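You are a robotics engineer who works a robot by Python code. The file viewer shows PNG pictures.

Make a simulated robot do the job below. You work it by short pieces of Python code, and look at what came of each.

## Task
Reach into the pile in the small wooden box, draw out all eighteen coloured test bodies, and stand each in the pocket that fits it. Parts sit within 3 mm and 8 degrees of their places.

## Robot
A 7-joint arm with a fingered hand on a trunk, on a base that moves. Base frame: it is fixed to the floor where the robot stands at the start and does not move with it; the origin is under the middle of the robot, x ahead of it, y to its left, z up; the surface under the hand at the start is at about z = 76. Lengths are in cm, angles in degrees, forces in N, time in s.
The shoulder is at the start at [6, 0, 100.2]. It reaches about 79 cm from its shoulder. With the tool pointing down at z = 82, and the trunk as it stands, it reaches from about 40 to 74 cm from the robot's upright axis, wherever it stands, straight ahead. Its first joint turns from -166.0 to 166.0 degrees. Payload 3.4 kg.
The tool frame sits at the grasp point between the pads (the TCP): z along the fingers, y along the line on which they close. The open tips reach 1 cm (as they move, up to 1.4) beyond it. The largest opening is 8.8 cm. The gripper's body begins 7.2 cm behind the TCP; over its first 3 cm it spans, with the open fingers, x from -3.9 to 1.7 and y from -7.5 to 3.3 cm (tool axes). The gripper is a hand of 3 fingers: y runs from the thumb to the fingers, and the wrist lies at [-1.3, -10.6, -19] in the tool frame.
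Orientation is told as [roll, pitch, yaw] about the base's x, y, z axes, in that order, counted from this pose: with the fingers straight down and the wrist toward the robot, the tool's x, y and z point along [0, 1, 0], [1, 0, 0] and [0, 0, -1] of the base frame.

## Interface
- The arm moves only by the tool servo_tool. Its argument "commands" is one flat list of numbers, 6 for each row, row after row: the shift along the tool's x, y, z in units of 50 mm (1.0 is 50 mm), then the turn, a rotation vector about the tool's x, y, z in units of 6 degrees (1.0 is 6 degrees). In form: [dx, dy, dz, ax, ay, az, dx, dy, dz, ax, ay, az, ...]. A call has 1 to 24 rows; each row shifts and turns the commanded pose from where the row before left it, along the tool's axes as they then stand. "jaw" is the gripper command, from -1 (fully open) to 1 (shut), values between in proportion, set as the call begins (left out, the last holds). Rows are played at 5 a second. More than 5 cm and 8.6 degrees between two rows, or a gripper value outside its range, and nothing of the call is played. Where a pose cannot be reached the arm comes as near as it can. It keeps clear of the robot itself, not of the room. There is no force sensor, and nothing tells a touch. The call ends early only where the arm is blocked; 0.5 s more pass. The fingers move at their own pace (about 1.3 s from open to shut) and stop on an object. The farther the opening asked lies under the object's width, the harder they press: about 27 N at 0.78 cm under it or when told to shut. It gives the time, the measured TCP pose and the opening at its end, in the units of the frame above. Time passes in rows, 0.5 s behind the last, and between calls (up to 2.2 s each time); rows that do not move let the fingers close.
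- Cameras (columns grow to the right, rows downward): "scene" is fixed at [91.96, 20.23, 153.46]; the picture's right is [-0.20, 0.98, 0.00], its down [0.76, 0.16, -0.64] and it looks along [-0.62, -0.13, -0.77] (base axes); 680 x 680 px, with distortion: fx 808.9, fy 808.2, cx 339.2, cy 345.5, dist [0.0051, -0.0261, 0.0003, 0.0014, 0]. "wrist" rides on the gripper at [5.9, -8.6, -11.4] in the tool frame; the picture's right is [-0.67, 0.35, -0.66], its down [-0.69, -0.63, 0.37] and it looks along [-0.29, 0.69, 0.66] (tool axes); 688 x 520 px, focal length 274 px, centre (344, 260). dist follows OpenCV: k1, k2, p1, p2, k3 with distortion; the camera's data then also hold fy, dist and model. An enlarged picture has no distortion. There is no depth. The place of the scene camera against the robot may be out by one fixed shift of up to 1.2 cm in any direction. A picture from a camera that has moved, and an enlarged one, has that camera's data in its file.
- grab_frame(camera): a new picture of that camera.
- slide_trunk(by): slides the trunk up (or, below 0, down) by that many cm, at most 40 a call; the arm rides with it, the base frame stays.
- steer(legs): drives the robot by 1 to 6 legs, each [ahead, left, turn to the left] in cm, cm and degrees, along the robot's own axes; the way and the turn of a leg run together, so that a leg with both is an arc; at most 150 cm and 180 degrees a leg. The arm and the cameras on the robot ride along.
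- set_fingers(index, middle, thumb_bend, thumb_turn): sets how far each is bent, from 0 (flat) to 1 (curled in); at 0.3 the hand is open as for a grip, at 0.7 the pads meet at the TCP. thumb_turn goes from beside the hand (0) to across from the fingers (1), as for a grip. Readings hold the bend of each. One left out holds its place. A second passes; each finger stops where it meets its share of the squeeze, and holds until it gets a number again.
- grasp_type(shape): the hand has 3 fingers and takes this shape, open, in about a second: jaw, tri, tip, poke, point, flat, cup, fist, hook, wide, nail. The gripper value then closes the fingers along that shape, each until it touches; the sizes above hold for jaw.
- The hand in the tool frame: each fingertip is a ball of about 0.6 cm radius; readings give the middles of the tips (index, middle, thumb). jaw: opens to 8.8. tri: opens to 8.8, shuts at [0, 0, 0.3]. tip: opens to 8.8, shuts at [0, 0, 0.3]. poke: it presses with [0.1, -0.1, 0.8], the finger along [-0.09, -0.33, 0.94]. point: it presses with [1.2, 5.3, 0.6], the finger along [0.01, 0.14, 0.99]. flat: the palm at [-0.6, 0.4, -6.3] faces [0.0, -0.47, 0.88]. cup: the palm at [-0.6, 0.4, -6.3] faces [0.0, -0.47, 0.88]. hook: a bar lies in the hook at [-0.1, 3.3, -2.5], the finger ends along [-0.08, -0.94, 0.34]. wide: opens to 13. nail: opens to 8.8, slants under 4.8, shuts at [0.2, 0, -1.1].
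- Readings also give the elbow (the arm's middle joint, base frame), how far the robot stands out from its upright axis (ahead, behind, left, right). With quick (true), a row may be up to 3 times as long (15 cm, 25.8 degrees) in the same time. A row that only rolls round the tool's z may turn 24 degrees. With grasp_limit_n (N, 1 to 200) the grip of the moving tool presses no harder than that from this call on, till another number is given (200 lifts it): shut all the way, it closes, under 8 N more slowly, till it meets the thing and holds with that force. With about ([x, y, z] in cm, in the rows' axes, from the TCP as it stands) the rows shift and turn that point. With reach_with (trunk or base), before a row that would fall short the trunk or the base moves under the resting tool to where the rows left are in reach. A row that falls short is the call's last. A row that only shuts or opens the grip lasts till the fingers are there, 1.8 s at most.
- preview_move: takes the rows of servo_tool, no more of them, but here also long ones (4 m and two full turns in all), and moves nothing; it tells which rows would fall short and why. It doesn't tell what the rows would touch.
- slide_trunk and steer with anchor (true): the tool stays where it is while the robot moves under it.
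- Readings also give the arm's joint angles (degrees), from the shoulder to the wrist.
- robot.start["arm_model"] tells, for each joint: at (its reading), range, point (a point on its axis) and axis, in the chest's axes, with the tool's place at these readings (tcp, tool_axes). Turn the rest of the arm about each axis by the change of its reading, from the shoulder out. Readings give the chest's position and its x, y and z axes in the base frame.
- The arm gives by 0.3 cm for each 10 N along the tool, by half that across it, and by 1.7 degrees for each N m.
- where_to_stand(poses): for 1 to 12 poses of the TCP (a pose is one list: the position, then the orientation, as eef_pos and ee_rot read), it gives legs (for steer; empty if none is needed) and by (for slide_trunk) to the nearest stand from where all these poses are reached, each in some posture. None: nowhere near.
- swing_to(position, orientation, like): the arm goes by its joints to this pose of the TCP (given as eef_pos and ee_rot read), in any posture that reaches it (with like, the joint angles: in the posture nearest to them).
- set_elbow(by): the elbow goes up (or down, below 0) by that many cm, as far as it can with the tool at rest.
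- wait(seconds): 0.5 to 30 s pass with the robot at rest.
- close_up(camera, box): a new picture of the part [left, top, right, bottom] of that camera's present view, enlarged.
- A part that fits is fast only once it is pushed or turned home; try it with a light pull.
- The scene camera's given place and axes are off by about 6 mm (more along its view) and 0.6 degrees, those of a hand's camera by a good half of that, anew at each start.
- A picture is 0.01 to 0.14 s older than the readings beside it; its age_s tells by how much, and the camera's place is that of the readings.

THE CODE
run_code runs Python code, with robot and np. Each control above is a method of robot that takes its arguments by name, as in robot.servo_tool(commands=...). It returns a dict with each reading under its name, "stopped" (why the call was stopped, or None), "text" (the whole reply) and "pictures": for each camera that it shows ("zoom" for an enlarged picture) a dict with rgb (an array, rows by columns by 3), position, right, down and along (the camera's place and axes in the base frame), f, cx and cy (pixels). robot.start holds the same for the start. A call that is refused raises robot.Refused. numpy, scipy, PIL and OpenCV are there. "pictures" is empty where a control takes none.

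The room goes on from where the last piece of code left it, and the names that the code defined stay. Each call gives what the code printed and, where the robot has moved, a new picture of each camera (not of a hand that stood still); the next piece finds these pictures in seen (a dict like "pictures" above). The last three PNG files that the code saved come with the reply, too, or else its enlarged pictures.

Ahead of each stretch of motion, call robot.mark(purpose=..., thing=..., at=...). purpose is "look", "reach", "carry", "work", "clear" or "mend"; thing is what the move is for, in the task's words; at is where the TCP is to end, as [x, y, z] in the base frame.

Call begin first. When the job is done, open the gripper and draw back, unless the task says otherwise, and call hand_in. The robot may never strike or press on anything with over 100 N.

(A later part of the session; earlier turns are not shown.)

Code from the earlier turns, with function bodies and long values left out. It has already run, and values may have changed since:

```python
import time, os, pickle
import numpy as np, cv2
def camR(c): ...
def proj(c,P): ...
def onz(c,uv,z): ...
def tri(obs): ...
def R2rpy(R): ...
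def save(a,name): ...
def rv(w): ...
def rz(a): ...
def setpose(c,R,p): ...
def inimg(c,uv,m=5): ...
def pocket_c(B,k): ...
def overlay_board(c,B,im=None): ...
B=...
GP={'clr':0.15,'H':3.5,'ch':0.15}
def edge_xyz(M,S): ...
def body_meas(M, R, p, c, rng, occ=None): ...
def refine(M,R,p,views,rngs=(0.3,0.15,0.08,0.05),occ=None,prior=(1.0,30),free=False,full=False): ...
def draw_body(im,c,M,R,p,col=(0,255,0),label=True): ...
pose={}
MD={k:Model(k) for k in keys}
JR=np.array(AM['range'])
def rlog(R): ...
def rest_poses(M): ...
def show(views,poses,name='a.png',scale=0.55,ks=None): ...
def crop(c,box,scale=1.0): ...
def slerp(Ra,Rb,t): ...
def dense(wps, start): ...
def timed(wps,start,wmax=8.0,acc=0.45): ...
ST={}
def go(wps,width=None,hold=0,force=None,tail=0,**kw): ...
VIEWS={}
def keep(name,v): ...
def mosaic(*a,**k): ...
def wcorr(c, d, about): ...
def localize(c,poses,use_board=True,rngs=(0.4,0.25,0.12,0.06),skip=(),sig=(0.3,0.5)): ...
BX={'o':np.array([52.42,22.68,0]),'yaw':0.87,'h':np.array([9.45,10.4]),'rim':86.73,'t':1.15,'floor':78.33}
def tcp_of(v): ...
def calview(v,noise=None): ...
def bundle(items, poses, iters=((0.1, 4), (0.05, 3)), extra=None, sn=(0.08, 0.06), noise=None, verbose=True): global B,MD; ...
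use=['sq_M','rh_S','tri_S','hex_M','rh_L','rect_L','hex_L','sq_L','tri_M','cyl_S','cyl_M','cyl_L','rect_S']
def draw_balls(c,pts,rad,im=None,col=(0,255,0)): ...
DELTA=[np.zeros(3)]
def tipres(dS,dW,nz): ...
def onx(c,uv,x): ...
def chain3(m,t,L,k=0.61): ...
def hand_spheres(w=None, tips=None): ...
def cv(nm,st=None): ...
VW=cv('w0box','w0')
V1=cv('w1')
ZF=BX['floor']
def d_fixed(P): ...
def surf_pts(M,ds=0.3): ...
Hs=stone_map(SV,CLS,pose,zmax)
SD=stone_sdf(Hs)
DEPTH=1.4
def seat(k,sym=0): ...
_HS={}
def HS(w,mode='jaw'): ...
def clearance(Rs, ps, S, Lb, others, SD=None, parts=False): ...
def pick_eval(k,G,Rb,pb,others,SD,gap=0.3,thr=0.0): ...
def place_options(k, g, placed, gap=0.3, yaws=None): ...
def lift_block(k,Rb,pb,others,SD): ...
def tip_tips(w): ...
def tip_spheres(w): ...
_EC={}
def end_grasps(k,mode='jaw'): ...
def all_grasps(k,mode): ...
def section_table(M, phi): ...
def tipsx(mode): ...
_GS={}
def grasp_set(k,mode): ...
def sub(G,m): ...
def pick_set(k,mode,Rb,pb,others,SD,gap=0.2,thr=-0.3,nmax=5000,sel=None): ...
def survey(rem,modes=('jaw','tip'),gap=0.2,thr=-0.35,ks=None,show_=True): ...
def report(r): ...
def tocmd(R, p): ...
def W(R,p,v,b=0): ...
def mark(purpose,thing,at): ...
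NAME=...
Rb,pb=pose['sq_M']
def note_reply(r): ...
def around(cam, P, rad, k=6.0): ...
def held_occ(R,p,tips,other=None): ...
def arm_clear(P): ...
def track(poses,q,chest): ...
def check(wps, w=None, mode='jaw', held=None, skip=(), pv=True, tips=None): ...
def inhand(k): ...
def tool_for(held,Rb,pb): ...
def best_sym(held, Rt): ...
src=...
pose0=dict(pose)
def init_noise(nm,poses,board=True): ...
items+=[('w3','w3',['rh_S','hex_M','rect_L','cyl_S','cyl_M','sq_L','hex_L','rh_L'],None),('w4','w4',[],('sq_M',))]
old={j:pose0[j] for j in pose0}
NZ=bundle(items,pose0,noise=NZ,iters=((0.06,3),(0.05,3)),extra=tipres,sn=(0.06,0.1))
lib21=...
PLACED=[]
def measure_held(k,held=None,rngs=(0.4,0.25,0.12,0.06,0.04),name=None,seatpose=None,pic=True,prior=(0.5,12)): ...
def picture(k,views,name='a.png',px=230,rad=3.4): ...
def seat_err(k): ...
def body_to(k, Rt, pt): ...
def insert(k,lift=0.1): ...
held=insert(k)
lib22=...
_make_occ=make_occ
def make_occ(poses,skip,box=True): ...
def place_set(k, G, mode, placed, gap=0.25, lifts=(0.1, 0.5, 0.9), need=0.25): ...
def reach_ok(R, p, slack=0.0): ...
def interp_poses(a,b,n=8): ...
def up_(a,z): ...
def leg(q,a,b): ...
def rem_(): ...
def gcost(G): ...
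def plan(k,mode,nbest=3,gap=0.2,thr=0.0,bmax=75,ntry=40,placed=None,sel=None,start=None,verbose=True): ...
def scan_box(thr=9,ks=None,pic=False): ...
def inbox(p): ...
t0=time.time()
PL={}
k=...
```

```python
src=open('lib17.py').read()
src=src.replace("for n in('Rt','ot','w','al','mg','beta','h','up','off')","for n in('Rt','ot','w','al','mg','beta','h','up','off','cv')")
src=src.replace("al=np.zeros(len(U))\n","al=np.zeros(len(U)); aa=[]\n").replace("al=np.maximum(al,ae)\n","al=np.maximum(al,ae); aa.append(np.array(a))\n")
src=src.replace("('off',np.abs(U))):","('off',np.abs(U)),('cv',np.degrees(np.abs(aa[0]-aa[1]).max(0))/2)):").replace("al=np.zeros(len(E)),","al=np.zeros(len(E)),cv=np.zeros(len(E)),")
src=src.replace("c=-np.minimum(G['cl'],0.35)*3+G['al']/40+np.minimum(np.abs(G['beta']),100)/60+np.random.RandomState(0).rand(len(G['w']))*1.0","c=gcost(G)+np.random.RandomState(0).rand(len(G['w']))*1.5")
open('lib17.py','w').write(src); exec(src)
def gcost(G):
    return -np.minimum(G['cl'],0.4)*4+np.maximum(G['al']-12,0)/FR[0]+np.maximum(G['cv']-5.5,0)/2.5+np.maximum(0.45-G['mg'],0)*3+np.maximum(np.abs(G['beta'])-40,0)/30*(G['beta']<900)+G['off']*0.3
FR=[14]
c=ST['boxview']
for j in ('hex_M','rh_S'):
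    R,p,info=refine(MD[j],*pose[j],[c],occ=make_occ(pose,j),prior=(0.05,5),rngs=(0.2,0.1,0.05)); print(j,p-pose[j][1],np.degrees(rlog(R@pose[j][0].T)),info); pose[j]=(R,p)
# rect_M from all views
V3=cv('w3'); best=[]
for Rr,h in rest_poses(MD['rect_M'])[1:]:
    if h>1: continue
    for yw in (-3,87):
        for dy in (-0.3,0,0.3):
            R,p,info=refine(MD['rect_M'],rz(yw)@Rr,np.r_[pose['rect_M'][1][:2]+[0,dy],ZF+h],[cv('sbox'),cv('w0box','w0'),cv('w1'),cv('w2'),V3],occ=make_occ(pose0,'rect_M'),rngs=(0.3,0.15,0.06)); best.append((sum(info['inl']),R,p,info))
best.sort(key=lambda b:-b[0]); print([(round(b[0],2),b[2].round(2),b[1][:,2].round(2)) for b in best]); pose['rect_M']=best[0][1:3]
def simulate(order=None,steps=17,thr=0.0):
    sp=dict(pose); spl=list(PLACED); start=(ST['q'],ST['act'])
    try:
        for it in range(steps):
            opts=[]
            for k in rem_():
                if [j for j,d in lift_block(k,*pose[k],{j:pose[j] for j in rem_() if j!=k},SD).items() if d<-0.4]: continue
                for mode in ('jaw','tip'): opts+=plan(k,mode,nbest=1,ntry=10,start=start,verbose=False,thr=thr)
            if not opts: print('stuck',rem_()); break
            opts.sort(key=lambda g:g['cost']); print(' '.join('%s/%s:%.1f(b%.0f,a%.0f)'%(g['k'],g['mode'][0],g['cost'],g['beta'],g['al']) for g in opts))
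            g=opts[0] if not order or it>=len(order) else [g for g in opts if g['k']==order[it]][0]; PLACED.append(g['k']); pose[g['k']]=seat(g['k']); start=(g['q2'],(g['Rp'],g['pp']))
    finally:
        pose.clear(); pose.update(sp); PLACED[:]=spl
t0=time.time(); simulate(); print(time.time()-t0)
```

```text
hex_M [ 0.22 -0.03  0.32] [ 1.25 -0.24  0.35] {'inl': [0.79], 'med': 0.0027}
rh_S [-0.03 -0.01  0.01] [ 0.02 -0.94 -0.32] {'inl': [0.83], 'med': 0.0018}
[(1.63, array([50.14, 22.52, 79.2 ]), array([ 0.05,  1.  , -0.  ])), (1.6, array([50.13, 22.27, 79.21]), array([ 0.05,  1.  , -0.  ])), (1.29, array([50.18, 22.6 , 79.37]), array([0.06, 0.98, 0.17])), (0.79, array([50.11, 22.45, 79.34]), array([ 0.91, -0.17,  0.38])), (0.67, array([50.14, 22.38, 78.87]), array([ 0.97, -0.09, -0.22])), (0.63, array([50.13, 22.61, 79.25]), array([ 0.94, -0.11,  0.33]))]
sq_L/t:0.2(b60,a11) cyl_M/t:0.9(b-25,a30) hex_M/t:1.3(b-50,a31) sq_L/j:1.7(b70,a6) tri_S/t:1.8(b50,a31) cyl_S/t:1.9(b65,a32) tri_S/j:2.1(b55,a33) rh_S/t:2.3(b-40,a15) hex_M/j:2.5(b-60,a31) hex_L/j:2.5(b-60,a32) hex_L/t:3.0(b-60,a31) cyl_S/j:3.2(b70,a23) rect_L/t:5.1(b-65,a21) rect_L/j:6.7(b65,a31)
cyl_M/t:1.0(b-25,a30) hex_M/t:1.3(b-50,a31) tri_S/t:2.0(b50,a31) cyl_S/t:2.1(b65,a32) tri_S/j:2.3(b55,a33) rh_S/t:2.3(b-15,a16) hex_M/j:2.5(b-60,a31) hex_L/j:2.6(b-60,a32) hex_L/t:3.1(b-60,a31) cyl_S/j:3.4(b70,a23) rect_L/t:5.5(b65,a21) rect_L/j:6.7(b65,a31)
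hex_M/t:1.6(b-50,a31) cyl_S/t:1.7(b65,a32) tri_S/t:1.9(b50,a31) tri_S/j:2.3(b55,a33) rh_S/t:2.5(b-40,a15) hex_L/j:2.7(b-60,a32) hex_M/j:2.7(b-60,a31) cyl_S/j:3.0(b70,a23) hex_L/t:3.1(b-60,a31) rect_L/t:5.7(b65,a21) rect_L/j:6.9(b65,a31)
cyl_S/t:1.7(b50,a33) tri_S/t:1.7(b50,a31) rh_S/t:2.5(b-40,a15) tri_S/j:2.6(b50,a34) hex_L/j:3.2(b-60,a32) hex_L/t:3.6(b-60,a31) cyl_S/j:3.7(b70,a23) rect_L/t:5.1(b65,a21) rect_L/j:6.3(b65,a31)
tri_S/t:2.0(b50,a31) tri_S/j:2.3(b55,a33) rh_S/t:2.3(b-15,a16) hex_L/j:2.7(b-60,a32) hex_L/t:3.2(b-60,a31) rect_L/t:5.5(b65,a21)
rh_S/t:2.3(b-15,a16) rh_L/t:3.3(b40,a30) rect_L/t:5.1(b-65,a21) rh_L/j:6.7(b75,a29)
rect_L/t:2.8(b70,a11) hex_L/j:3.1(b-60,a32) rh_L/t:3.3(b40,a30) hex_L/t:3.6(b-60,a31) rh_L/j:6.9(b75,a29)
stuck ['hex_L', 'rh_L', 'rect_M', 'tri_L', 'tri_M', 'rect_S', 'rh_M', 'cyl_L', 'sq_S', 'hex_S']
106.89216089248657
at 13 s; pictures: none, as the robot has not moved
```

```python
src=open('lib5.py').read()
src=src.replace("*n).sum(1)/ppc*wt)\n","*n).sum(1)/ppc*wt)\n            r=[rob(e,max(rng/4,0.012)) for e in r]\n").replace("o=least_squares(res,x0,loss='cauchy',f_scale=max(rng/4,0.012),max_nfev=25)","o=least_squares(res,x0,max_nfev=25)")
src=src.replace("r.append((pq-p00)/prior[0]*0.02); r.append(Rot.from_matrix(Rq@R00.T).as_rotvec()/np.radians(prior[1])*0.02)","r.append((pq-p00)/prior[0]*0.03); r.append(Rot.from_matrix(Rq@R00.T).as_rotvec()/np.radians(prior[1])*0.03)")
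src=src.replace("(np.abs(r[i:i+k]/np.maximum(m[3],1e-6))<0.03)","(np.abs(r[i:i+k]/np.maximum(m[3],1e-6))<0.018)")
a=src.index('def refine'); b=src.index('def clickfit')
open('lib5b.py','w').write("def rob(e,s_): return np.sign(e)*s_*np.sqrt(np.log1p((e/s_)**2))\n"+src[a:b]); exec(open('lib5b.py').read())
src=open('lib9.py').read(); a=src.index('def localize')
src=src[a:].replace("np.r_[((proj(wcorr(c0,x,about),A)-U)*N).sum(1)*W,","np.r_[rob(((proj(wcorr(c0,x,about),A)-U)*N).sum(1)*W,max(rng/4,0.012)),").replace("least_squares(res,x,loss='cauchy',f_scale=max(rng/4,0.012))","least_squares(res,x)").replace("np.abs(r)<0.03","np.abs(r)<0.018")
open('lib9b.py','w').write(src); exec(src)
R,p,info=refine(MD['hex_M'],*pose0['hex_M'],[ST['boxview']],occ=make_occ(pose,'hex_M'),prior=(0.05,5),rngs=(0.2,0.1,0.05)); print(p-pose0['hex_M'][1],info); pose['hex_M']=(R,p)
lib23 = r'''
def ok_txt(txt,fixed=0.15):
    f=float(txt.split('fixed ')[1].split('@')[0]); return f>fixed and 'every row is in reach' in txt
def transit_wps(Rt,pt,zt=91.0,first=3.0,v0=1.5):
    # from the present pose up, across and down to (Rt,pt)
    R_,p_=ST['act']; w=[]
    if first>0: w.append(W(R_,p_+[0,0,first],v0,1.0))
    d=pt-p_; d[2]=0; u=d/max(np.linalg.norm(d),1e-6); L=np.linalg.norm(d); o=min(4.0,L/4)
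    if p_[2]<zt-1.5: w.append(W(slerp(R_,Rt,0.0 if inbox(p_) else 0.15),np.r_[(p_+(0 if inbox(p_) else o)*u)[:2],zt],4.0,3.5))
    if pt[2]<zt-1.5: w.append(W(slerp(R_,Rt,1.0 if inbox(pt) else 0.95),np.r_[(pt-(0 if inbox(pt) else o)*u)[:2],zt],4.6,3.5))
    w.append(W(Rt,pt,4.6 if pt[2]>=zt-1.5 else 3.0)); return w
def release_and_go(k,wopen,nxt,Rt,pt,zt=91.0,purpose='reach',at=None,force_=False):
    R_,p_=ST['act']; wps=transit_wps(Rt,pt,zt); mode='jaw' if ST['r']['shape']=='jaw' else 'tip'
    txt=check(wps,w=wopen,mode=mode,skip=(k,))
    if not(ok_txt(txt) or force_): raise RuntimeError('path not free')
    mark('clear',NAME[k],p_+[0,0,3]); 
    poses=[ST['cmd']]*2+timed(wps,ST['cmd']); ncl=next(i for i,q in enumerate(poses) if np.linalg.norm(q[1]-ST['cmd'][1])>2.5)
    return poses,ncl
'''
open('lib23.py','w').write(lib23); exec(lib23)
g=plan('sq_L','tip',nbest=1)[0]
R_,p_=ST['act']; hov=g['p']+[0,0,10]
wps=transit_wps(g['R'],hov); txt=check(wps,w=3.1,skip=('sq_M',)); assert ok_txt(txt)
mark('clear',NAME['sq_M'],p_+[0,0,3.5]); go([W(R_,p_+[0,0,3.5],2.0)],width=3.1,hold=2)
mark('reach',NAME['sq_L'],g['p']); go(transit_wps(g['R'],hov,first=0))
r=robot.grasp_type(shape='tip'); note_reply(r); print(r['text'])
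```

```text
[ 0.01 -0.05  0.01] {'inl': [0.8], 'med': 0.0038}
sq_L tip cost 0.24 cl 0.41 al 11 mg 1.24 beta 60 h 1.40 w 3.11 lift 0.1 pick [-30   7  39] place [60  0  8] turn 50 96 lim 54 24
rows 13 hand: fixed 0.90@0% bodies 9.00@0% stones 9.00@0% | ik 0.01 arm 3.9 q [-62, 39, -39, 82, 1, 31, -15] | every row is in reach
5 rows t 15.4  at [ 63.83 -13.27  84.81] [0.2, -1.2, 0.9] w 3.2 | act-cmd [ 0.09 -0.2  -0.09] [ 0.02  0.04 -0.02] q [9, 45, -13, 76, 44, 28, -49] chest 100.31
11 rows t 18.2  at [56.47 25.79 91.22] [-30.1, 6.9, 38.9] w 3.21 | act-cmd [ 0.07  0.15 -0.24] [-0.04 -0.19 -0.1 ] q [-61, 40, -38, 82, 1, 30, -14] chest 100.23
time: 19.1
eef_pos: [56.43, 25.79, 91.19]
ee_rot: [-30.1, 6.9, 39.2]
width: 7.86
shape: tip
bend: [0.31, 0.91, 0.33, 0.98]
fingertips: [[0.02, 4.88, 0.17], [-0.9, -0.33, -3.78], [0.02, -4.79, 0.2]]
joint angles: [-60.9, 39.6, -37.8, 81.5, 0.8, 30.4, -14.1]
elbow: [17.0, 15.07, 118.41]
trunk travel left (down, up): [-47.5, 11.5]
robot x, y, heading: [-0.02, 0.15, 0.0]
stands out: [61.2, 24.5, 32.2, 23.7]
chest position: [0.02, 0.16, 100.23]
chest axes: [[1.0, 0.0, 0.0002], [0.0, 1.0, -0.0011], [-0.0002, 0.0011, 1.0]]
at 19 s; pictures: scene, wrist
```

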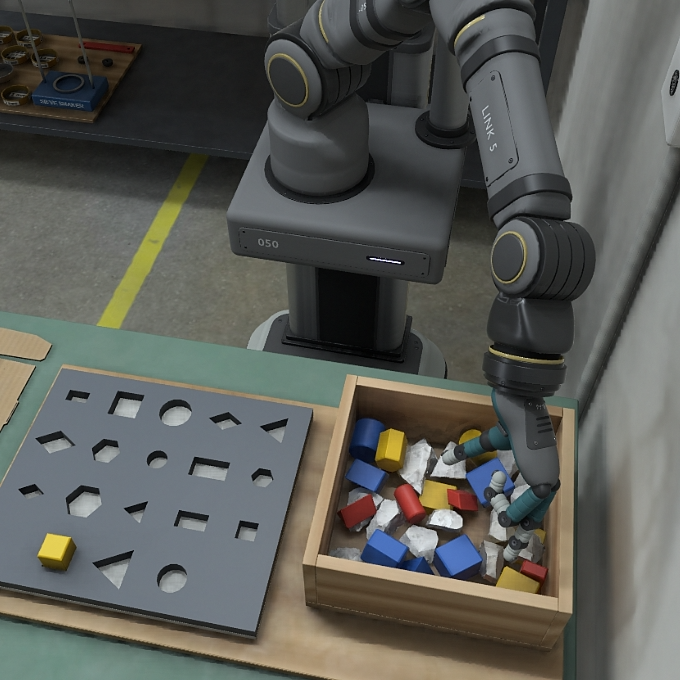

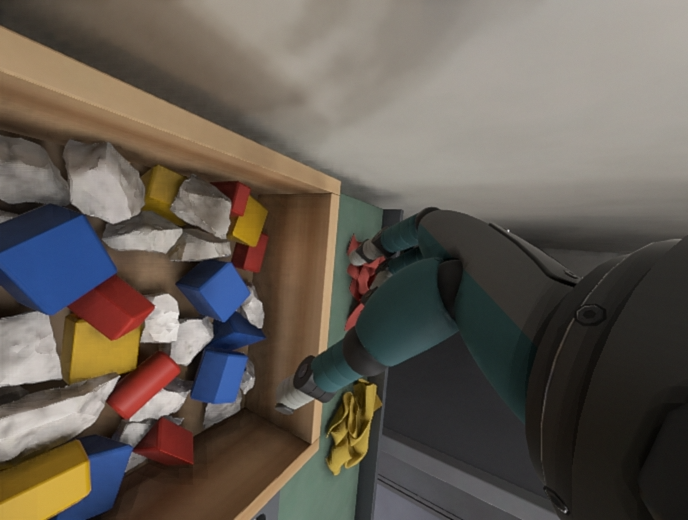

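```python
def tip_tips(w):
    h=w/2+0.6; return np.array([[0.02,h,0.25],[-0.9,-0.33,-3.78],[0.02,-h-0.02,0.25]])
print(np.array(chain3((-0.93,2.77,-6.76),(-0.9,-0.33,-3.78),(4.05,2.48,1.41))).round(2))
keep('w5',mosaic('wrist',[0,120,360,520],4.0)); R_,p_=ST['act']
vs=around('scene',p_+R_@np.array([0,0,-3.0]),7.0); cs_=calview(vs); S_,Lb=hand_spheres(tips=ST['r']['fingertips']); m=Lb<4
save(draw_balls(cs_,S_[m,:3][::2]@R_.T+p_,S_[m,3][::2]),'a.png')
init_noise('w5',{j:pose[j] for j in use if j!='sq_M'},False)
V5=cv('w5')
for j in ('hex_M','rh_S','sq_L','rect_M','tri_L','rh_M','sq_S','tri_M','rect_S','hex_L'):
    R,p,info=refine(MD[j],*pose[j],[V5,ST['boxview']]+([V1,VW] if j not in('hex_M','rh_S') else []),occ=make_occ(pose,j),prior=(0.2,5),rngs=(0.25,0.12,0.05)); print(j,p-pose[j][1],np.degrees(rlog(R@pose[j][0].T)).round(1),info); pose[j]=(R,p)
show([V5],{j:pose[j] for j in rem_()},'b.png',scale=0.65)
```

```text
[[-0.93  2.77 -6.76]
 [-0.91  2.98 -2.72]
 [-0.91  0.5  -2.64]
 [-0.9  -0.33 -3.78]]
w5 {'n': 748, 'board': 0, 'inl': 0.96, 'med': 0.0064, 'rot': array([0.14, 0.03, 0.08]), 'sh': array([-0.01, -0.08, -0.05])}
hex_M [-0.   -0.   -0.01] [-0.1 -0.6 -0.1] {'inl': [0.41, 0.8], 'med': 0.0045}
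rh_S [0. 0. 0.] [ 0.1 -0.  -0.1] {'inl': [0.63, 0.83], 'med': 0.0029}
sq_L [ 0.02 -0.02  0.03] [0.4 0.7 0.2] {'inl': [0.72, 0.57, 0.73, 0.72], 'med': 0.0089}
rect_M [ 0.01 -0.03  0.04] [ 0.1  0.4 -0. ] {'inl': [0.31, 0.35, 0.24, 0.19], 'med': 0.0064}
tri_L [ 0.04  0.   -0.02] [-0.3  3.1  1.7] {'inl': [0.32, 0.15, 0.3, 0.4], 'med': 0.0074}
rh_M [-0.03 -0.01  0.04] [-0.1 -0.6  0.2] {'inl': [0.25, 0.45, 0.18, 0.23], 'med': 0.0079}
sq_S [ 0.07  0.02 -0.14] [0.6 0.4 0.3] {'inl': [0.58, 0.0, 0.56, 0.66], 'med': 0.005}
tri_M [ 0.03 -0.02  0.06] [-0.1 -0.1 -0. ] {'inl': [0.16, 0.51, 0.44, 0.47], 'med': 0.0078}
rect_S [0.05 0.   0.04] [ 0.7 -0.7  0.4] {'inl': [0.33, 0.31, 0.46, 0.49], 'med': 0.0074}
hex_L [ 0.03 -0.03  0.02] [-1.  -0.6 -0.3] {'inl': [0.56, 0.51, 0.73, 0.82], 'med': 0.0092}
at 19 s; pictures: a.png, b.png
```

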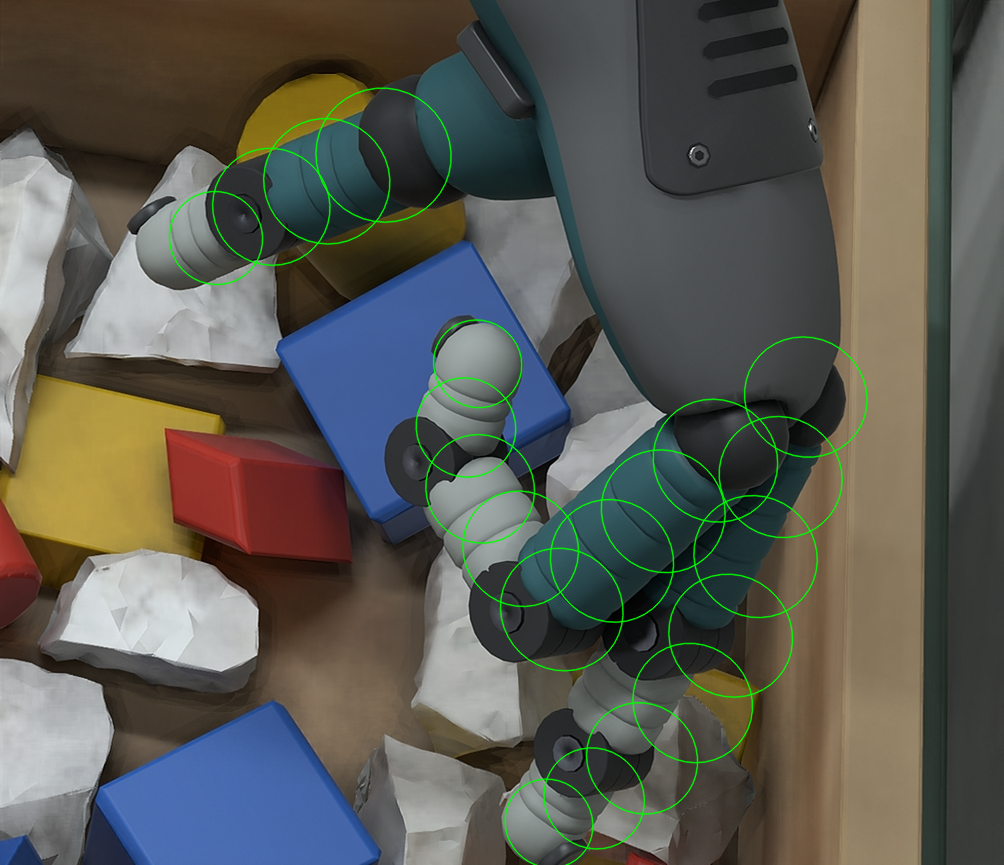

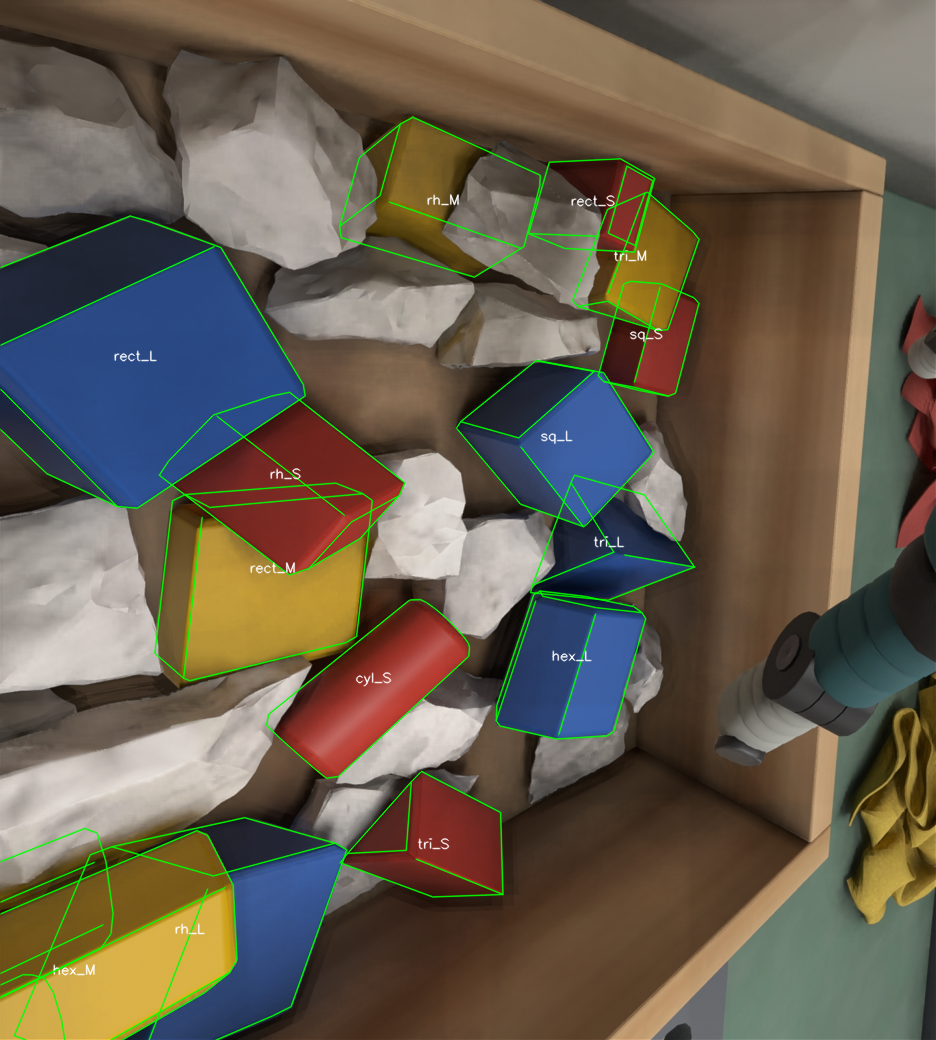

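```python
Tc=setpose(cs_,R_.T@camR(cs_),R_.T@(cs_['position']-p_))
print('mid PIP',onx(Tc,(510,612),-1.67),'DIP',onx(Tc,(415,462),-1.61),'idx PIP',onx(Tc,(645,632),-0.3),'DIP',onx(Tc,(570,752),-0.5),'thumb IP',onx(Tc,(237,215),-0.74))
print(np.array(chain3((0.88,2.48,-6.75),(0.02,4.88,0.17),(4.05,2.3,1.3))).round(2))
src=open('lib17.py').read()
src=src.replace("        G=sub(G,G['cl']>thr)\n","""        if stage==1:
            bad=np.zeros(len(G['w']),bool)
            for w in np.unique(G['wo']):
                S,Lb=HS(max(w-2*gap,0),mode); j=np.where(G['wo']==w)[0]; S=S[(Lb==3)&(S[:,2]<-0.9)&(S[:,2]>-4.5)]
                bad[j]=(d_prism(np.einsum('nij,sj->nsi',G['Rt'][j],S[:,:3])+G['ot'][j][:,None],MD[k],np.eye(3),np.zeros(3))-S[:,3]).min(1)<0.12
            G['cl'][bad]=-9
        G=sub(G,G['cl']>thr)
""")
open('lib17.py','w').write(src); exec(src)
lib24 = r'''
def tip_tips(w):
    h=w/2+0.6; return np.array([[0.02,h,0.25],[-0.9,-0.33,-3.78],[0.02,-h-0.02,0.25]])
_chain3=chain3
def chain3(m,t,L,k=0.61):
    if t[2]<-3: return [np.array(m,float),np.array([-0.92,2.6,-2.65]),np.array([-0.9,0.15,-2.5]),np.array(t,float)]
    return _chain3(m,t,L,k)
def gcost(G):
    return -np.minimum(G['cl'],0.4)*4+np.maximum(G['al']-12,0)/FR[0]+np.maximum(G['cv']-5.5,0)/2.5+np.maximum(0.45-G['mg'],0)*3+np.maximum(np.abs(G['beta'])-40,0)/30*(G['beta']<900)+G['off']*0.3
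'''
open('lib24.py','w').write(lib24); exec(lib24); _HS.clear(); _EC.clear()
gs=plan('sq_L','tip',nbest=4,gap=0.3)
```

```text
mid PIP [-1.67  2.76 -2.52] DIP [-1.61  0.33 -2.49] idx PIP [-0.3   3.79 -3.24] DIP [-0.5   4.44 -1.21] thumb IP [-0.74 -4.38 -1.52]
[[ 0.88  2.48 -6.75]
 [ 0.42  4.68 -3.35]
 [ 0.17  5.03 -1.08]
 [ 0.02  4.88  0.17]]
sq_L tip cost 0.11 cl 0.40 al 8 mg 0.60 beta 60 h 0.75 w 3.07 lift 0.1 pick [-29   0  39] place [60  0  1] turn 7 96 lim 54 30
sq_L tip cost 0.40 cl 0.40 al 8 mg 0.60 beta 60 h 0.75 w 3.07 lift 0.1 pick [-29   0  39] place [  60    0 -179] turn 7 153 lim 54 4
sq_L tip cost 0.60 cl 0.39 al 1 mg 0.90 beta 75 h 1.05 w 3.07 lift 0.1 pick [-14   0  39] place [75  0  1] turn 17 96 lim 56 25
sq_L tip cost 0.98 cl 0.35 al 12 mg 1.65 beta -65 h 1.80 w 3.11 lift 0.5 pick [26 -8 39] place [-65   0   8] turn 58 97 lim 64 7
at 19 s; pictures: none, as the robot has not moved
```

```python
g=gs[0]; k='sq_L'
wps=[W(g['R'],g['p']+[0,0,5],3.0,1.5),W(g['R'],g['p']+g['d1']*2.0,1.5)]
txt=check(wps+[W(g['R'],g['p'],1)],w=g['wo'],mode='tip',skip=(k,)); assert ok_txt(txt)
mark('reach',NAME[k],g['p']); r=go(wps,width=g['wo'],hold=1); print(g['wo'],r['fingertips'],r['bend'])
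```

```text
rows 6 hand: fixed 0.74@95% bodies 0.89@95% stones 0.82@95% | ik 0.01 arm 4.4 q [-63, 47, -38, 93, 3, 8, -7] | every row is in reach
5 rows t 21.8  at [56.08 25.86 83.74] [-29.3, 0.1, 39.1] w 3.72 | act-cmd [ 0.11  0.07 -0.18] [-0.18 -0.04 -0.11] q [-64, 45, -39, 92, 2, 10, -7] chest 100.23
3.7 [[0.0, 2.45, 0.33], [-0.68, -0.29, -3.86], [-0.01, -2.42, 0.2]] [0.53, 0.93, 0.53, 1.0]
at 22 s; pictures: scene, wrist
```

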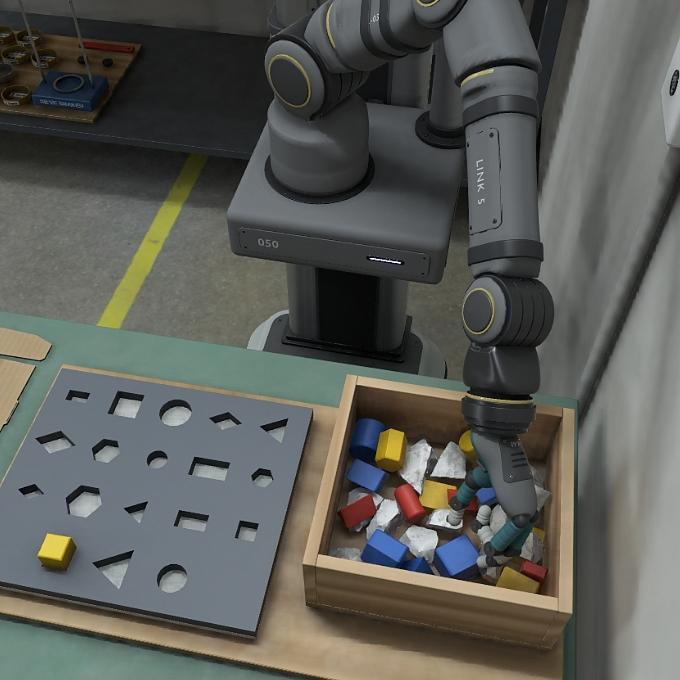

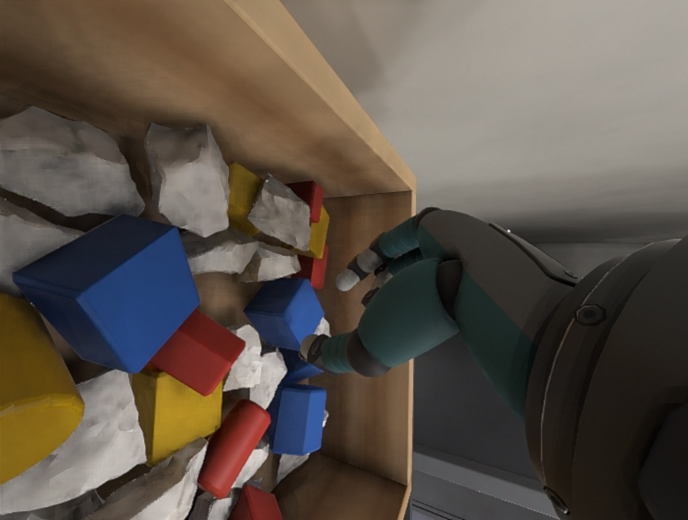

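```python
lib25 = r'''
def fix_act(vraw,cloc):
    # the tool's pose from a registered wrist view
    c=calview(vraw); Q=camR(cloc)@camR(c).T; R,p=tcp_of(vraw); ST['act']=(Q@R,cloc['position']+Q@(p-c['position']))
def fine(k=None,name=None,pic=False,prior=(0.15,5),rngs=(0.25,0.12,0.05),scene=True):
    v=mosaic('wrist',[0,110,430,520],3.0); v['state']=dict(ST['r']); v['cmdpose']=ST['cmd']
    if name: keep(name,v)
    ref={j:pose[j] for j in pose if j!=k and j not in UNSURE}
    c,x,info=localize(calview(v),ref,rngs=(0.2,0.1,0.05),skip=tuple(PLACED),sig=(0.1,0.15)); a0=ST['act']; fix_act(v,c); ST['wview']=c
    print('cam',{a:info.get(a) for a in('n','inl','rot','sh')})
    if k:
        R_,p_=ST['act']; views=[c]+([calview(around('scene',pose[k][1],3.0))] if scene else [])
        R,p,info=refine(MD[k],*pose[k],views,occ=held_occ(R_,p_,ST['r']['fingertips'],make_occ(pose,k)),prior=prior,rngs=rngs)
        print(k,'moved',(p-pose[k][1]).round(2),np.degrees(rlog(R@pose[k][0].T)).round(1),info); pose[k]=(R,p)
        if pic: picture(k,views)
    return c
UNSURE={'hex_S'}
def gpose(g):
    Rb,pb=pose[g['k']]; return Rb@g['Rt'],Rb@g['ot']+pb
def grip(g,force=12):
    R,p=gpose(g); k=g['k']; oth={j:pose[j] for j in pose if j!=k}
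    print('room',clearance(R[None],p[None],*HS(g['wo'],g['mode']),oth,SD,parts=True)[0].round(2))
    go([W(R,p+g['d1']*1.0,1.0,0.5),W(R,p,0.7)]); print('reached',(ST['act'][1]-p).round(2))
    r=go([],hold=1,width=0.0,force=force); print('planned',round(float(g['w']),2),r['fingertips'],r['bend']); return r
'''
open('lib25.py','w').write(lib25); exec(lib25)
fine(k,'w6'); r=grip(g)
fine(k,pic=True,prior=(0.3,10))
```

```text
cam {'n': 553, 'inl': 0.94, 'rot': array([ 0.11, -0.39, -0.19]), 'sh': array([ 0.01, -0.14, -0.01])}
sq_L moved [-0.    0.02 -0.01] [-0.1 -1.2 -0.4] {'inl': [0.81, 0.47], 'med': 0.007}
room [0.07 0.61 0.43]
3 rows t 23.1  at [56.1  25.9  81.79] [-29.9, -0.5, 39.2] w 3.72 | act-cmd [ 0.19 -0.12 -0.04] [-0.04  0.17 -0.22] q [-65, 48, -39, 93, 3, 7, -5] chest 100.23
reached [ 0.08 -0.05  0.14]
1 rows t 24.5  at [56.1  25.89 81.81] [-29.9, -0.5, 39.2] w 2.58 | act-cmd [ 0.2  -0.13 -0.02] [-0.03  0.16 -0.21] q [-65, 48, -39, 93, 3, 7, -5] chest 100.23
planned 3.07 [[0.09, 1.89, 0.2], [-0.63, -0.36, -4.48], [0.05, -1.84, 0.2]] [0.58, 0.97, 0.59, 1.0]
cam {'n': 497, 'inl': 0.92, 'rot': array([ 0.08, -0.4 ,  0.  ]), 'sh': array([ 0.01,  0.08, -0.05])}
sq_L moved [0.09 0.03 0.01] [-0.6  0.1 -1.3] {'inl': [0.49, 0.47], 'med': 0.0077}
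at 25 s; pictures: scene, wrist, a.png
```

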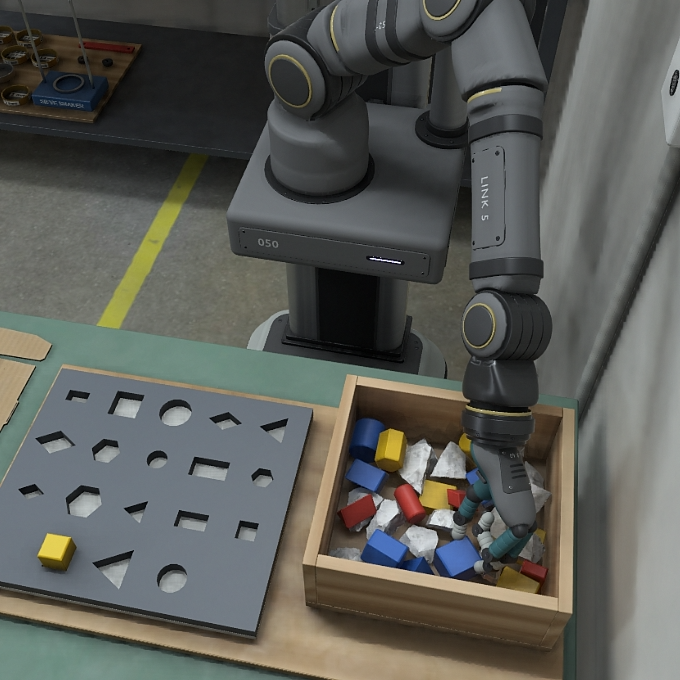

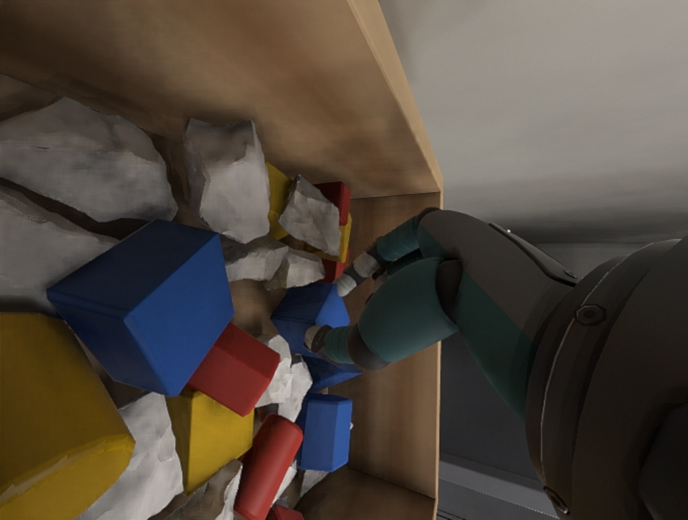

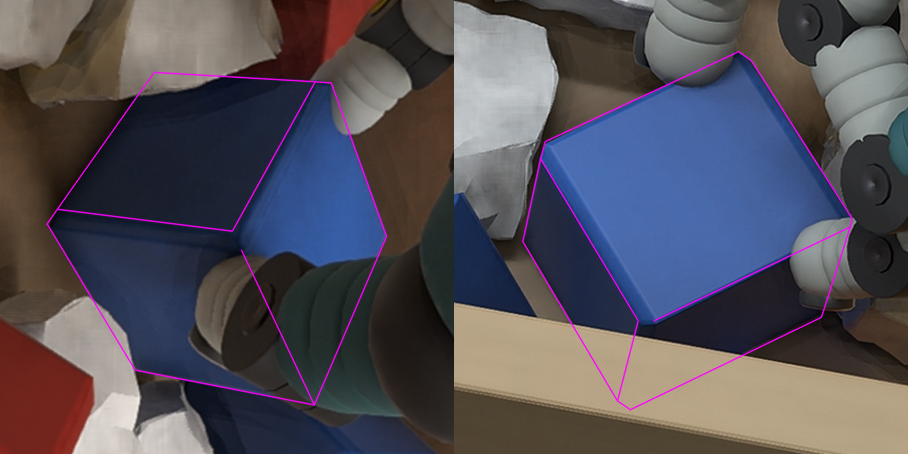

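```python
src=open('lib17.py').read()
src=src.replace("out.append((yy,np.where(yy>-8,np.arcsin(np.clip(d/0.6,-1,1)),np.pi/2)))","out.append((yy,np.where(yy>-8,np.arcsin(np.clip(d/0.6,-1,1)),np.pi/2),np.linalg.norm(S[j][:,None]-Q,axis=2).min(1) if M.shape!='cyl' else np.ones(len(j))))")
src=src.replace("'off','cv')}","'off','cv','ml')}").replace("('off',np.abs(U)),","('off',np.abs(U)),('ml',np.min([np.interp(u[j],us,(tt if j==2 else tf)[2]) for j in range(3)],0)),").replace("cv=np.zeros(len(E)),","cv=np.zeros(len(E)),ml=np.ones(len(E)),")
open('lib17.py','w').write(src); exec(src)
src=open('lib24.py').read().replace("+G['off']*0.3","+G['off']*0.3+np.maximum(0.5-G['ml'],0)*5").replace("_chain3=chain3\n","_chain3=globals().get('_chain3',chain3)\n"); open('lib24.py','w').write(src); exec(src)
src=open('lib22.py').read().replace("al %.0f mg %.2f beta","al %.0f mg %.2f/%.2f beta").replace("g['al'],g['mg'],g['beta']","g['al'],g['mg'],g['ml'],g['beta']").replace("_make_occ=make_occ\n","_make_occ=globals().get('_make_occ',make_occ)\n"); open('lib22.py','w').write(src); exec(src)
use2=[j for j in use if j not in('sq_M','hex_M','rh_S')]
init_noise('w5',{j:pose0[j] for j in use2},False); init_noise('w6',{j:pose0[j] for j in use2},False)
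items+=[('w5','w5',use2,None),('w6','w6',use2,None)]
old=dict(pose0); NZ=bundle(items,pose0,noise=NZ,iters=((0.06,3),(0.05,3)),extra=tipres,sn=(0.05,0.1)); print(DELTA)
print({j:(pose0[j][1]-old[j][1]).round(2) for j in ('cyl_L','rect_S','sq_L')})
```

```text
w5 {'n': 607, 'board': 0, 'inl': 0.96, 'med': 0.0062, 'rot': array([ 0.12, -0.06,  0.06]), 'sh': array([-0.02, -0.08, -0.05])}
w6 {'n': 489, 'board': 0, 'inl': 0.91, 'med': 0.0075, 'rot': array([-0.02, -0.09, -0.17]), 'sh': array([ 0.02, -0.12, -0.04])}
S [-0.16 -0.01 -0.07] [ 0.4  -0.22 -0.43] 0.0007 W [-0.28  0.24  0.04] [-0.07 -0.01 -0.35] 0.0 sdW [0.06 0.03 0.05]
board [54.64 -7.61 79.28] 0.732 sd [0.04 0.04 0.06] pitch 6.197333333333333 {'clr': np.float64(0.07321485451771183), 'H': np.float64(3.6099322705979264), 'ch': 0.15}
w0 [-0.05 -0.03  0.  ] [-0.01 -0.01  0.02]
w1 [ 0.01 -0.04  0.03] [0.03 0.   0.04]
w2 [-0.05  0.01 -0.08] [0.01 0.03 0.06]
w3 [-0.03  0.05 -0.05] [ 0.01 -0.04  0.03]
w4 [-0.06  0.05  0.17] [ 0.02 -0.05 -0.04]
w5 [ 0.09 -0.01  0.07] [-0.03 -0.02 -0.06]
w6 [ 0.   -0.06 -0.16] [-0.   -0.08 -0.03]
{('sbox', False): (939, 0.18), ('sbrd', True): (359, 0.06), ('w0box', False): (964, 0.19), ('w0brd', True): (272, 0.13), ('w1', False): (903, 0.19), ('w1', True): (59, 0.06), ('w2', False): (734, 0.18), ('w3', False): (433, 0.19), ('w4', True): (104, 0.09), ('w5', False): (596, 0.17), ('w6', False): (462, 0.24)}
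extra [-2.27 -1.13 -0.49 -1.33  1.3   1.23  0.88  0.06 -1.58  1.49  1.02  0.01 -1.52 -0.81 -0.35  0.56 -1.18 -0.61 -0.58  0.17  0.44 -0.06  1.39]
[array([ 0.05, -0.01,  0.17])]
{'cyl_L': array([ 0.  ,  0.01, -0.07]), 'rect_S': array([ 0.  ,  0.01, -0.07]), 'sq_L': array([-0.  ,  0.01, -0.07])}
at 25 s; pictures: none, as the robot has not moved
```

```python
dz=-0.07
for j in pose:
    if j in use2: pose[j]=pose0[j]
    elif j!='sq_M': pose[j]=(pose[j][0],pose[j][1]+[0,0,dz])
pose['sq_M']=seat('sq_M')
VS=cv('sbox'); VW=cv('w0box','w0'); V1=cv('w1'); V2=cv('w2'); V3=cv('w3'); V5=cv('w5'); V6=cv('w6')
cs=[tri([(VS,a),(VW,b)])[0] for a,b in [((1545,1367),(840,88)),((110,1106),(1582,750)),((343,90),(988,1438))]]; zr=np.mean(cs,0)[2]+0.03
q=onz(VS,np.array([(343,90),(1573,281),(1545,1367),(110,1106)],float),zr); print(q.mean(0),BX)
BX['o']=np.r_[q.mean(0)[:2],0]; BX['rim']=zr; Hs=Hs+(pose0['sq_M'][1][2]-GP['H']/2-BX['floor']); ZF=BX['floor']=pose0['sq_M'][1][2]-GP['H']/2; BX['yaw']=B['yaw']; print(BX)
for j in ('rect_M','tri_L','rh_M','sq_S'):
    R,p,info=refine(MD[j],*pose[j],[VS,VW,V1,V2,V3,V5,V6],occ=make_occ(pose0,j),prior=(0.3,8),rngs=(0.25,0.12,0.05)); print(j,p-pose[j][1],np.degrees(rlog(R@pose[j][0].T)).round(1),info); pose[j]=(R,p)
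_GS.clear(); _HS.clear()
ST['act']=tcp_of(ST['wpic']); fine(k,prior=(0.3,10))
R_,p_=ST['act']; S_,Lb=hand_spheres(tips=ST['r']['fingertips']); d=d_fixed(S_[:,:3]@R_.T+p_)-S_[:,3]; i=d.argmin(); print('nearest fixed',d[i],S_[i],S_[i,:3]@R_.T+p_)
gs=plan('sq_L','tip',nbest=4,gap=0.3,thr=0.15)
```

```text
[52.24 22.89 86.7 ] {'o': array([52.27, 22.86,  0.  ]), 'yaw': np.float64(0.7439955478411302), 'h': array([ 9.55, 10.49]), 'rim': np.float64(86.80018263998518), 't': 1.15, 'floor': np.float64(78.33961225082443)}
{'o': array([52.24, 22.89,  0.  ]), 'yaw': np.float64(0.7316186286358369), 'h': array([ 9.55, 10.49]), 'rim': np.float64(86.70406353964403), 't': 1.15, 'floor': np.float64(78.27396486751071)}
rect_M [-0.01 -0.04 -0.05] [-0.2 -0.5  0. ] {'inl': [0.3, 0.23, 0.25, 0.4, 0.41, 0.26, 0.28], 'med': 0.0049}
tri_L [-0.08  0.03  0.02] [-0.3 -0.4  0.1] {'inl': [0.19, 0.4, 0.3, 0.3, 0.33, 0.36, 0.07], 'med': 0.0083}
rh_M [-0.01  0.01 -0.04] [ 0.3  0.5 -0.2] {'inl': [0.44, 0.23, 0.2, 0.35, 0.04, 0.25, 0.17], 'med': 0.0068}
sq_S [-0.14 -0.01  0.14] [-0.7 -0.3 -0.2] {'inl': [0.0, 0.61, 0.55, 0.53, 0.39, 0.59, 0.39], 'med': 0.0031}
cam {'n': 524, 'inl': 0.94, 'rot': array([-0.  , -0.07,  0.04]), 'sh': array([-0.01,  0.13, -0.08])}
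sq_L moved [ 0.09  0.03 -0.01] [-0.  -0.3 -1.3] {'inl': [0.5, 0.43], 'med': 0.0087}
nearest fixed 0.6327663234914525 [  6.26  -9.36 -12.17   1.75] [41.53 29.   89.09]
sq_L tip cost 0.34 cl 0.48 al 1 mg 1.25/0.34 beta 65 h 1.40 w 3.07 lift 0.1 pick [-25  -1  38] place [65  0  1] turn 5 96 lim 55 32
sq_L tip cost 0.78 cl 0.35 al 1 mg 1.25/0.48 beta 65 h 1.40 w 3.07 lift 0.1 pick [-25  -1  38] place [  65    0 -179] turn 5 154 lim 55 2
sq_L tip cost 0.91 cl 0.43 al 12 mg 1.65/0.05 beta -65 h 1.80 w 3.11 lift 0.5 pick [25 -8 38] place [-65   0   8] turn 55 96 lim 56 7
sq_L tip cost 0.94 cl 0.43 al 12 mg 1.65/0.05 beta -65 h 1.80 w 3.11 lift 0.5 pick [25 -8 38] place [-65   0  98] turn 55 101 lim 56 2
at 25 s; pictures: none, as the robot has not moved
```

```python
g=plan('sq_L','tip',nbest=1,gap=0.3,thr=0.25,sel=lambda G:(G['ml']>0.45)&(G['beta']>0))[0]
R,p=gpose(g); wps=[W(R,p,0.6)]; txt=check(wps,w=g['wo'],mode='tip',skip=(k,)); assert ok_txt(txt)
mark('mend',NAME[k],p); go(wps,width=g['wo'],hold=2); print('reached',ST['act'][1]-p)
r=go([],hold=1,width=0.0,force=12); print(r['fingertips'])
fine(k,pic=True,prior=(0.3,10)); held=inhand(k)
```

```text
sq_L tip cost 0.48 cl 0.35 al 1 mg 1.25/0.48 beta 65 h 1.40 w 3.07 lift 0.1 pick [-25  -1  38] place [65  0  1] turn 5 96 lim 55 32
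rows 3 hand: fixed 0.38@0% bodies 0.53@66% stones 0.42@66% | ik 0.01 arm 4.2 q [-58, 46, -33, 92, 3, 7, -8] | every row is in reach
5 rows t 26.8  at [56.51 25.46 81.12] [-25.5, -0.4, 37.9] w 3.52 | act-cmd [ 0.17 -0.03 -0.09] [-0.24 -0.03  0.08] q [-58, 47, -33, 92, 3, 8, -8] chest 100.23
reached [-0.03 -0.03  0.01]
1 rows t 27.9  at [56.52 25.47 81.12] [-25.5, -0.4, 37.9] w 2.58 | act-cmd [ 0.17 -0.01 -0.08] [-0.17 -0.01  0.07] q [-57, 46, -33, 92, 3, 8, -8] chest 100.23
[[-0.01, 1.84, 0.32], [-0.77, -0.27, -4.38], [0.03, -2.01, 0.19]]
cam {'n': 496, 'inl': 0.95, 'rot': array([-0.01, -0.01, -0.11]), 'sh': array([-0.01,  0.11, -0.01])}
sq_L moved [-0.09 -0.03  0.01] [ 0.  -0.2  0.4] {'inl': [0.48, 0.45], 'med': 0.0049}
at 28 s; pictures: scene, wrist, a.png
```

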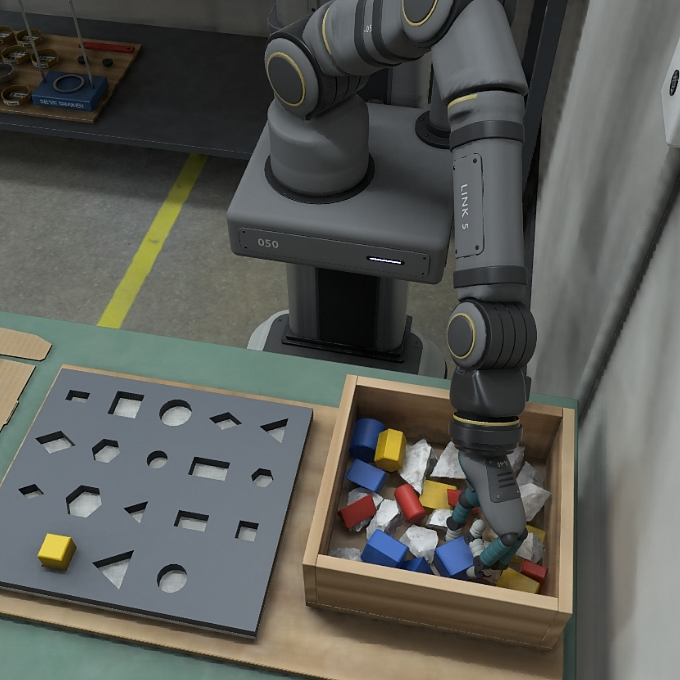

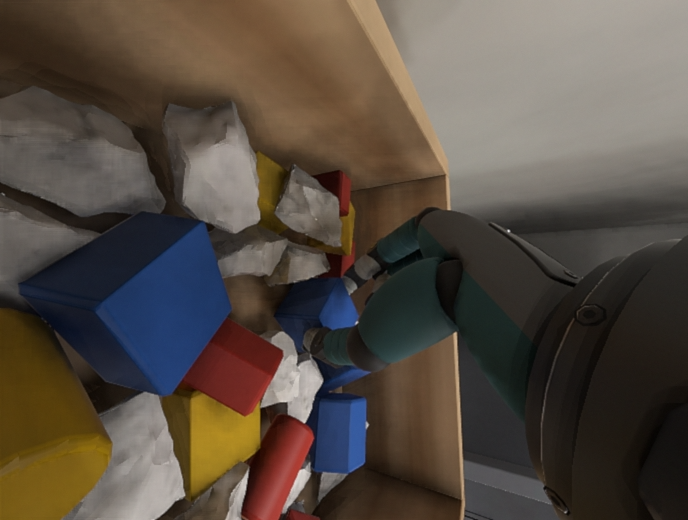

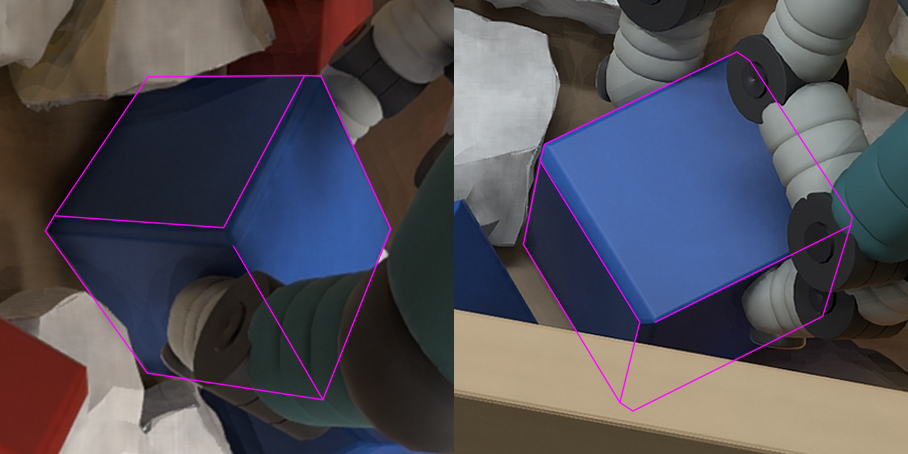

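```python
lib26 = r'''
def path_clear(wps,held=None,w=None,mode='jaw',skip=(),ends=3.5):
    D=dense(wps,ST['cmd'])[::5]; Ra,pa=ST['act']; Rc,pc=ST['cmd']
    Rs=np.array([Ra@Rc.T@d[0] for d in D]); Ps=np.array([d[1]+pa-pc for d in D]); oth={k:v for k,v in pose.items() if k not in skip and (held is None or k!=held[0])}
    S,Lb=hand_spheres(tips=ST['r']['fingertips']) if w is None else HS(w,mode)
    if held is not None:
        Pk=surf_pts(MD[held[0]],0.5)@held[1].T+held[2]; S=np.vstack([S,np.c_[Pk,np.zeros(len(Pk))]]); Lb=np.r_[Lb,np.zeros(len(Pk),int)]
    m=(np.linalg.norm(Ps-Ps[0],axis=1)>ends)&(np.linalg.norm(Ps-Ps[-1],axis=1)>ends)
    return clearance(Rs[m],Ps[m],S,Lb,oth,SD).min() if m.any() else 9
def auto_path(Rt,pt,held=None,w=None,mode='jaw',skip=(),first=2.0,v0=1.0,last=None,need=1.0,d0=None):
    R_,p_=ST['act']; best=None
    for zt in (88,89.5,91,92.5,94,96,98):
        wps=[]
        if first>0: wps.append(W(R_,p_+first*(np.array([0,0,1.]) if d0 is None else d0),v0,0.8))
        d=pt-p_; d[2]=0; L=np.linalg.norm(d); u=d/max(L,1e-6); o=min(4.0,L/4); a,b=inbox(p_),inbox(pt)
        if p_[2]+first<zt-1: wps.append(W(slerp(R_,Rt,0.04 if a else 0.2),np.r_[(p_+(0 if a else o)*u)[:2],zt],4.0,4))
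        if pt[2]<zt-1: wps.append(W(slerp(R_,Rt,0.96 if b else 0.85),np.r_[(pt-(0 if b else o)*u)[:2],zt if b else max(pt[2]+3,zt-(3 if L>25 else 0))],4.6,4))
        if last: wps+=[W(Rt,pt+[0,0,last],3.5,1.0),W(Rt,pt,1.5)]
        else: wps.append(W(Rt,pt,3.5))
        c=path_clear(wps,held,w,mode,skip)
        if best is None or c>best[0]+0.05: best=(c,wps,zt)
        if c>need: break
    print('path height',best[2],'room %.2f'%best[0]); return best[1]
def carry(k,Rwant,held=None,hover=1.0,d0=None,first=2.0,run=True):
    held=held or inhand(k); Rs,ps=best_sym(held,Rwant); Rp,pp=tool_for(held,Rs,ps)
    wps=auto_path(Rp,pp+[0,0,DEPTH+hover],held,last=1.5,d0=d0,first=first); txt=check(wps,held=held)
    if not run: return wps
    assert ok_txt(txt,0.0); mark('carry',NAME[k],pp); r=go(wps); print(r['fingertips'])
    if r['width']<0.5: raise RuntimeError('the grip is empty')
    measure_held(k,held); print('off seat',[x.round(2) for x in seat_err(k)[2:]]); return held
'''
open('lib26.py','w').write(lib26); exec(lib26)
carry(k,g['Rp'],held);
```

```text
path height 94 room 1.52
rows 18 hand: fixed 0.62@0% bodies 0.63@0% stones 0.66@0% | body (after 4 cm): [1.12 1.79 2.06] | ik 0.03 arm 4.0 q [41, 54, -9, 91, 76, 84, -71] | every row is in reach
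18 rows t 33.0  at [ 45.54 -14.72  82.52] [65.0, 0.4, 0.8] w 2.5 | act-cmd [ 0.16  0.14 -0.2 ] [-0.19  0.13 -0.15] q [39, 54, -12, 91, 78, 85, -71] chest 100.16
[[-0.01, 1.84, 0.32], [-0.68, -0.14, -4.87], [-0.03, -1.93, 0.23]]
cam {'n': 287, 'inl': 0.87, 'rot': array([-0.  ,  0.07, -0.11]), 'sh': array([ 0.05, -0.23, -0.03])} body {'inl': [0.62, 0.86], 'med': 0.0039}
off seat [array([ 0.16, -0.11,  2.18]), array([-1.34,  1.37,  1.35])]
at 33 s; pictures: scene, wrist, a.png
```

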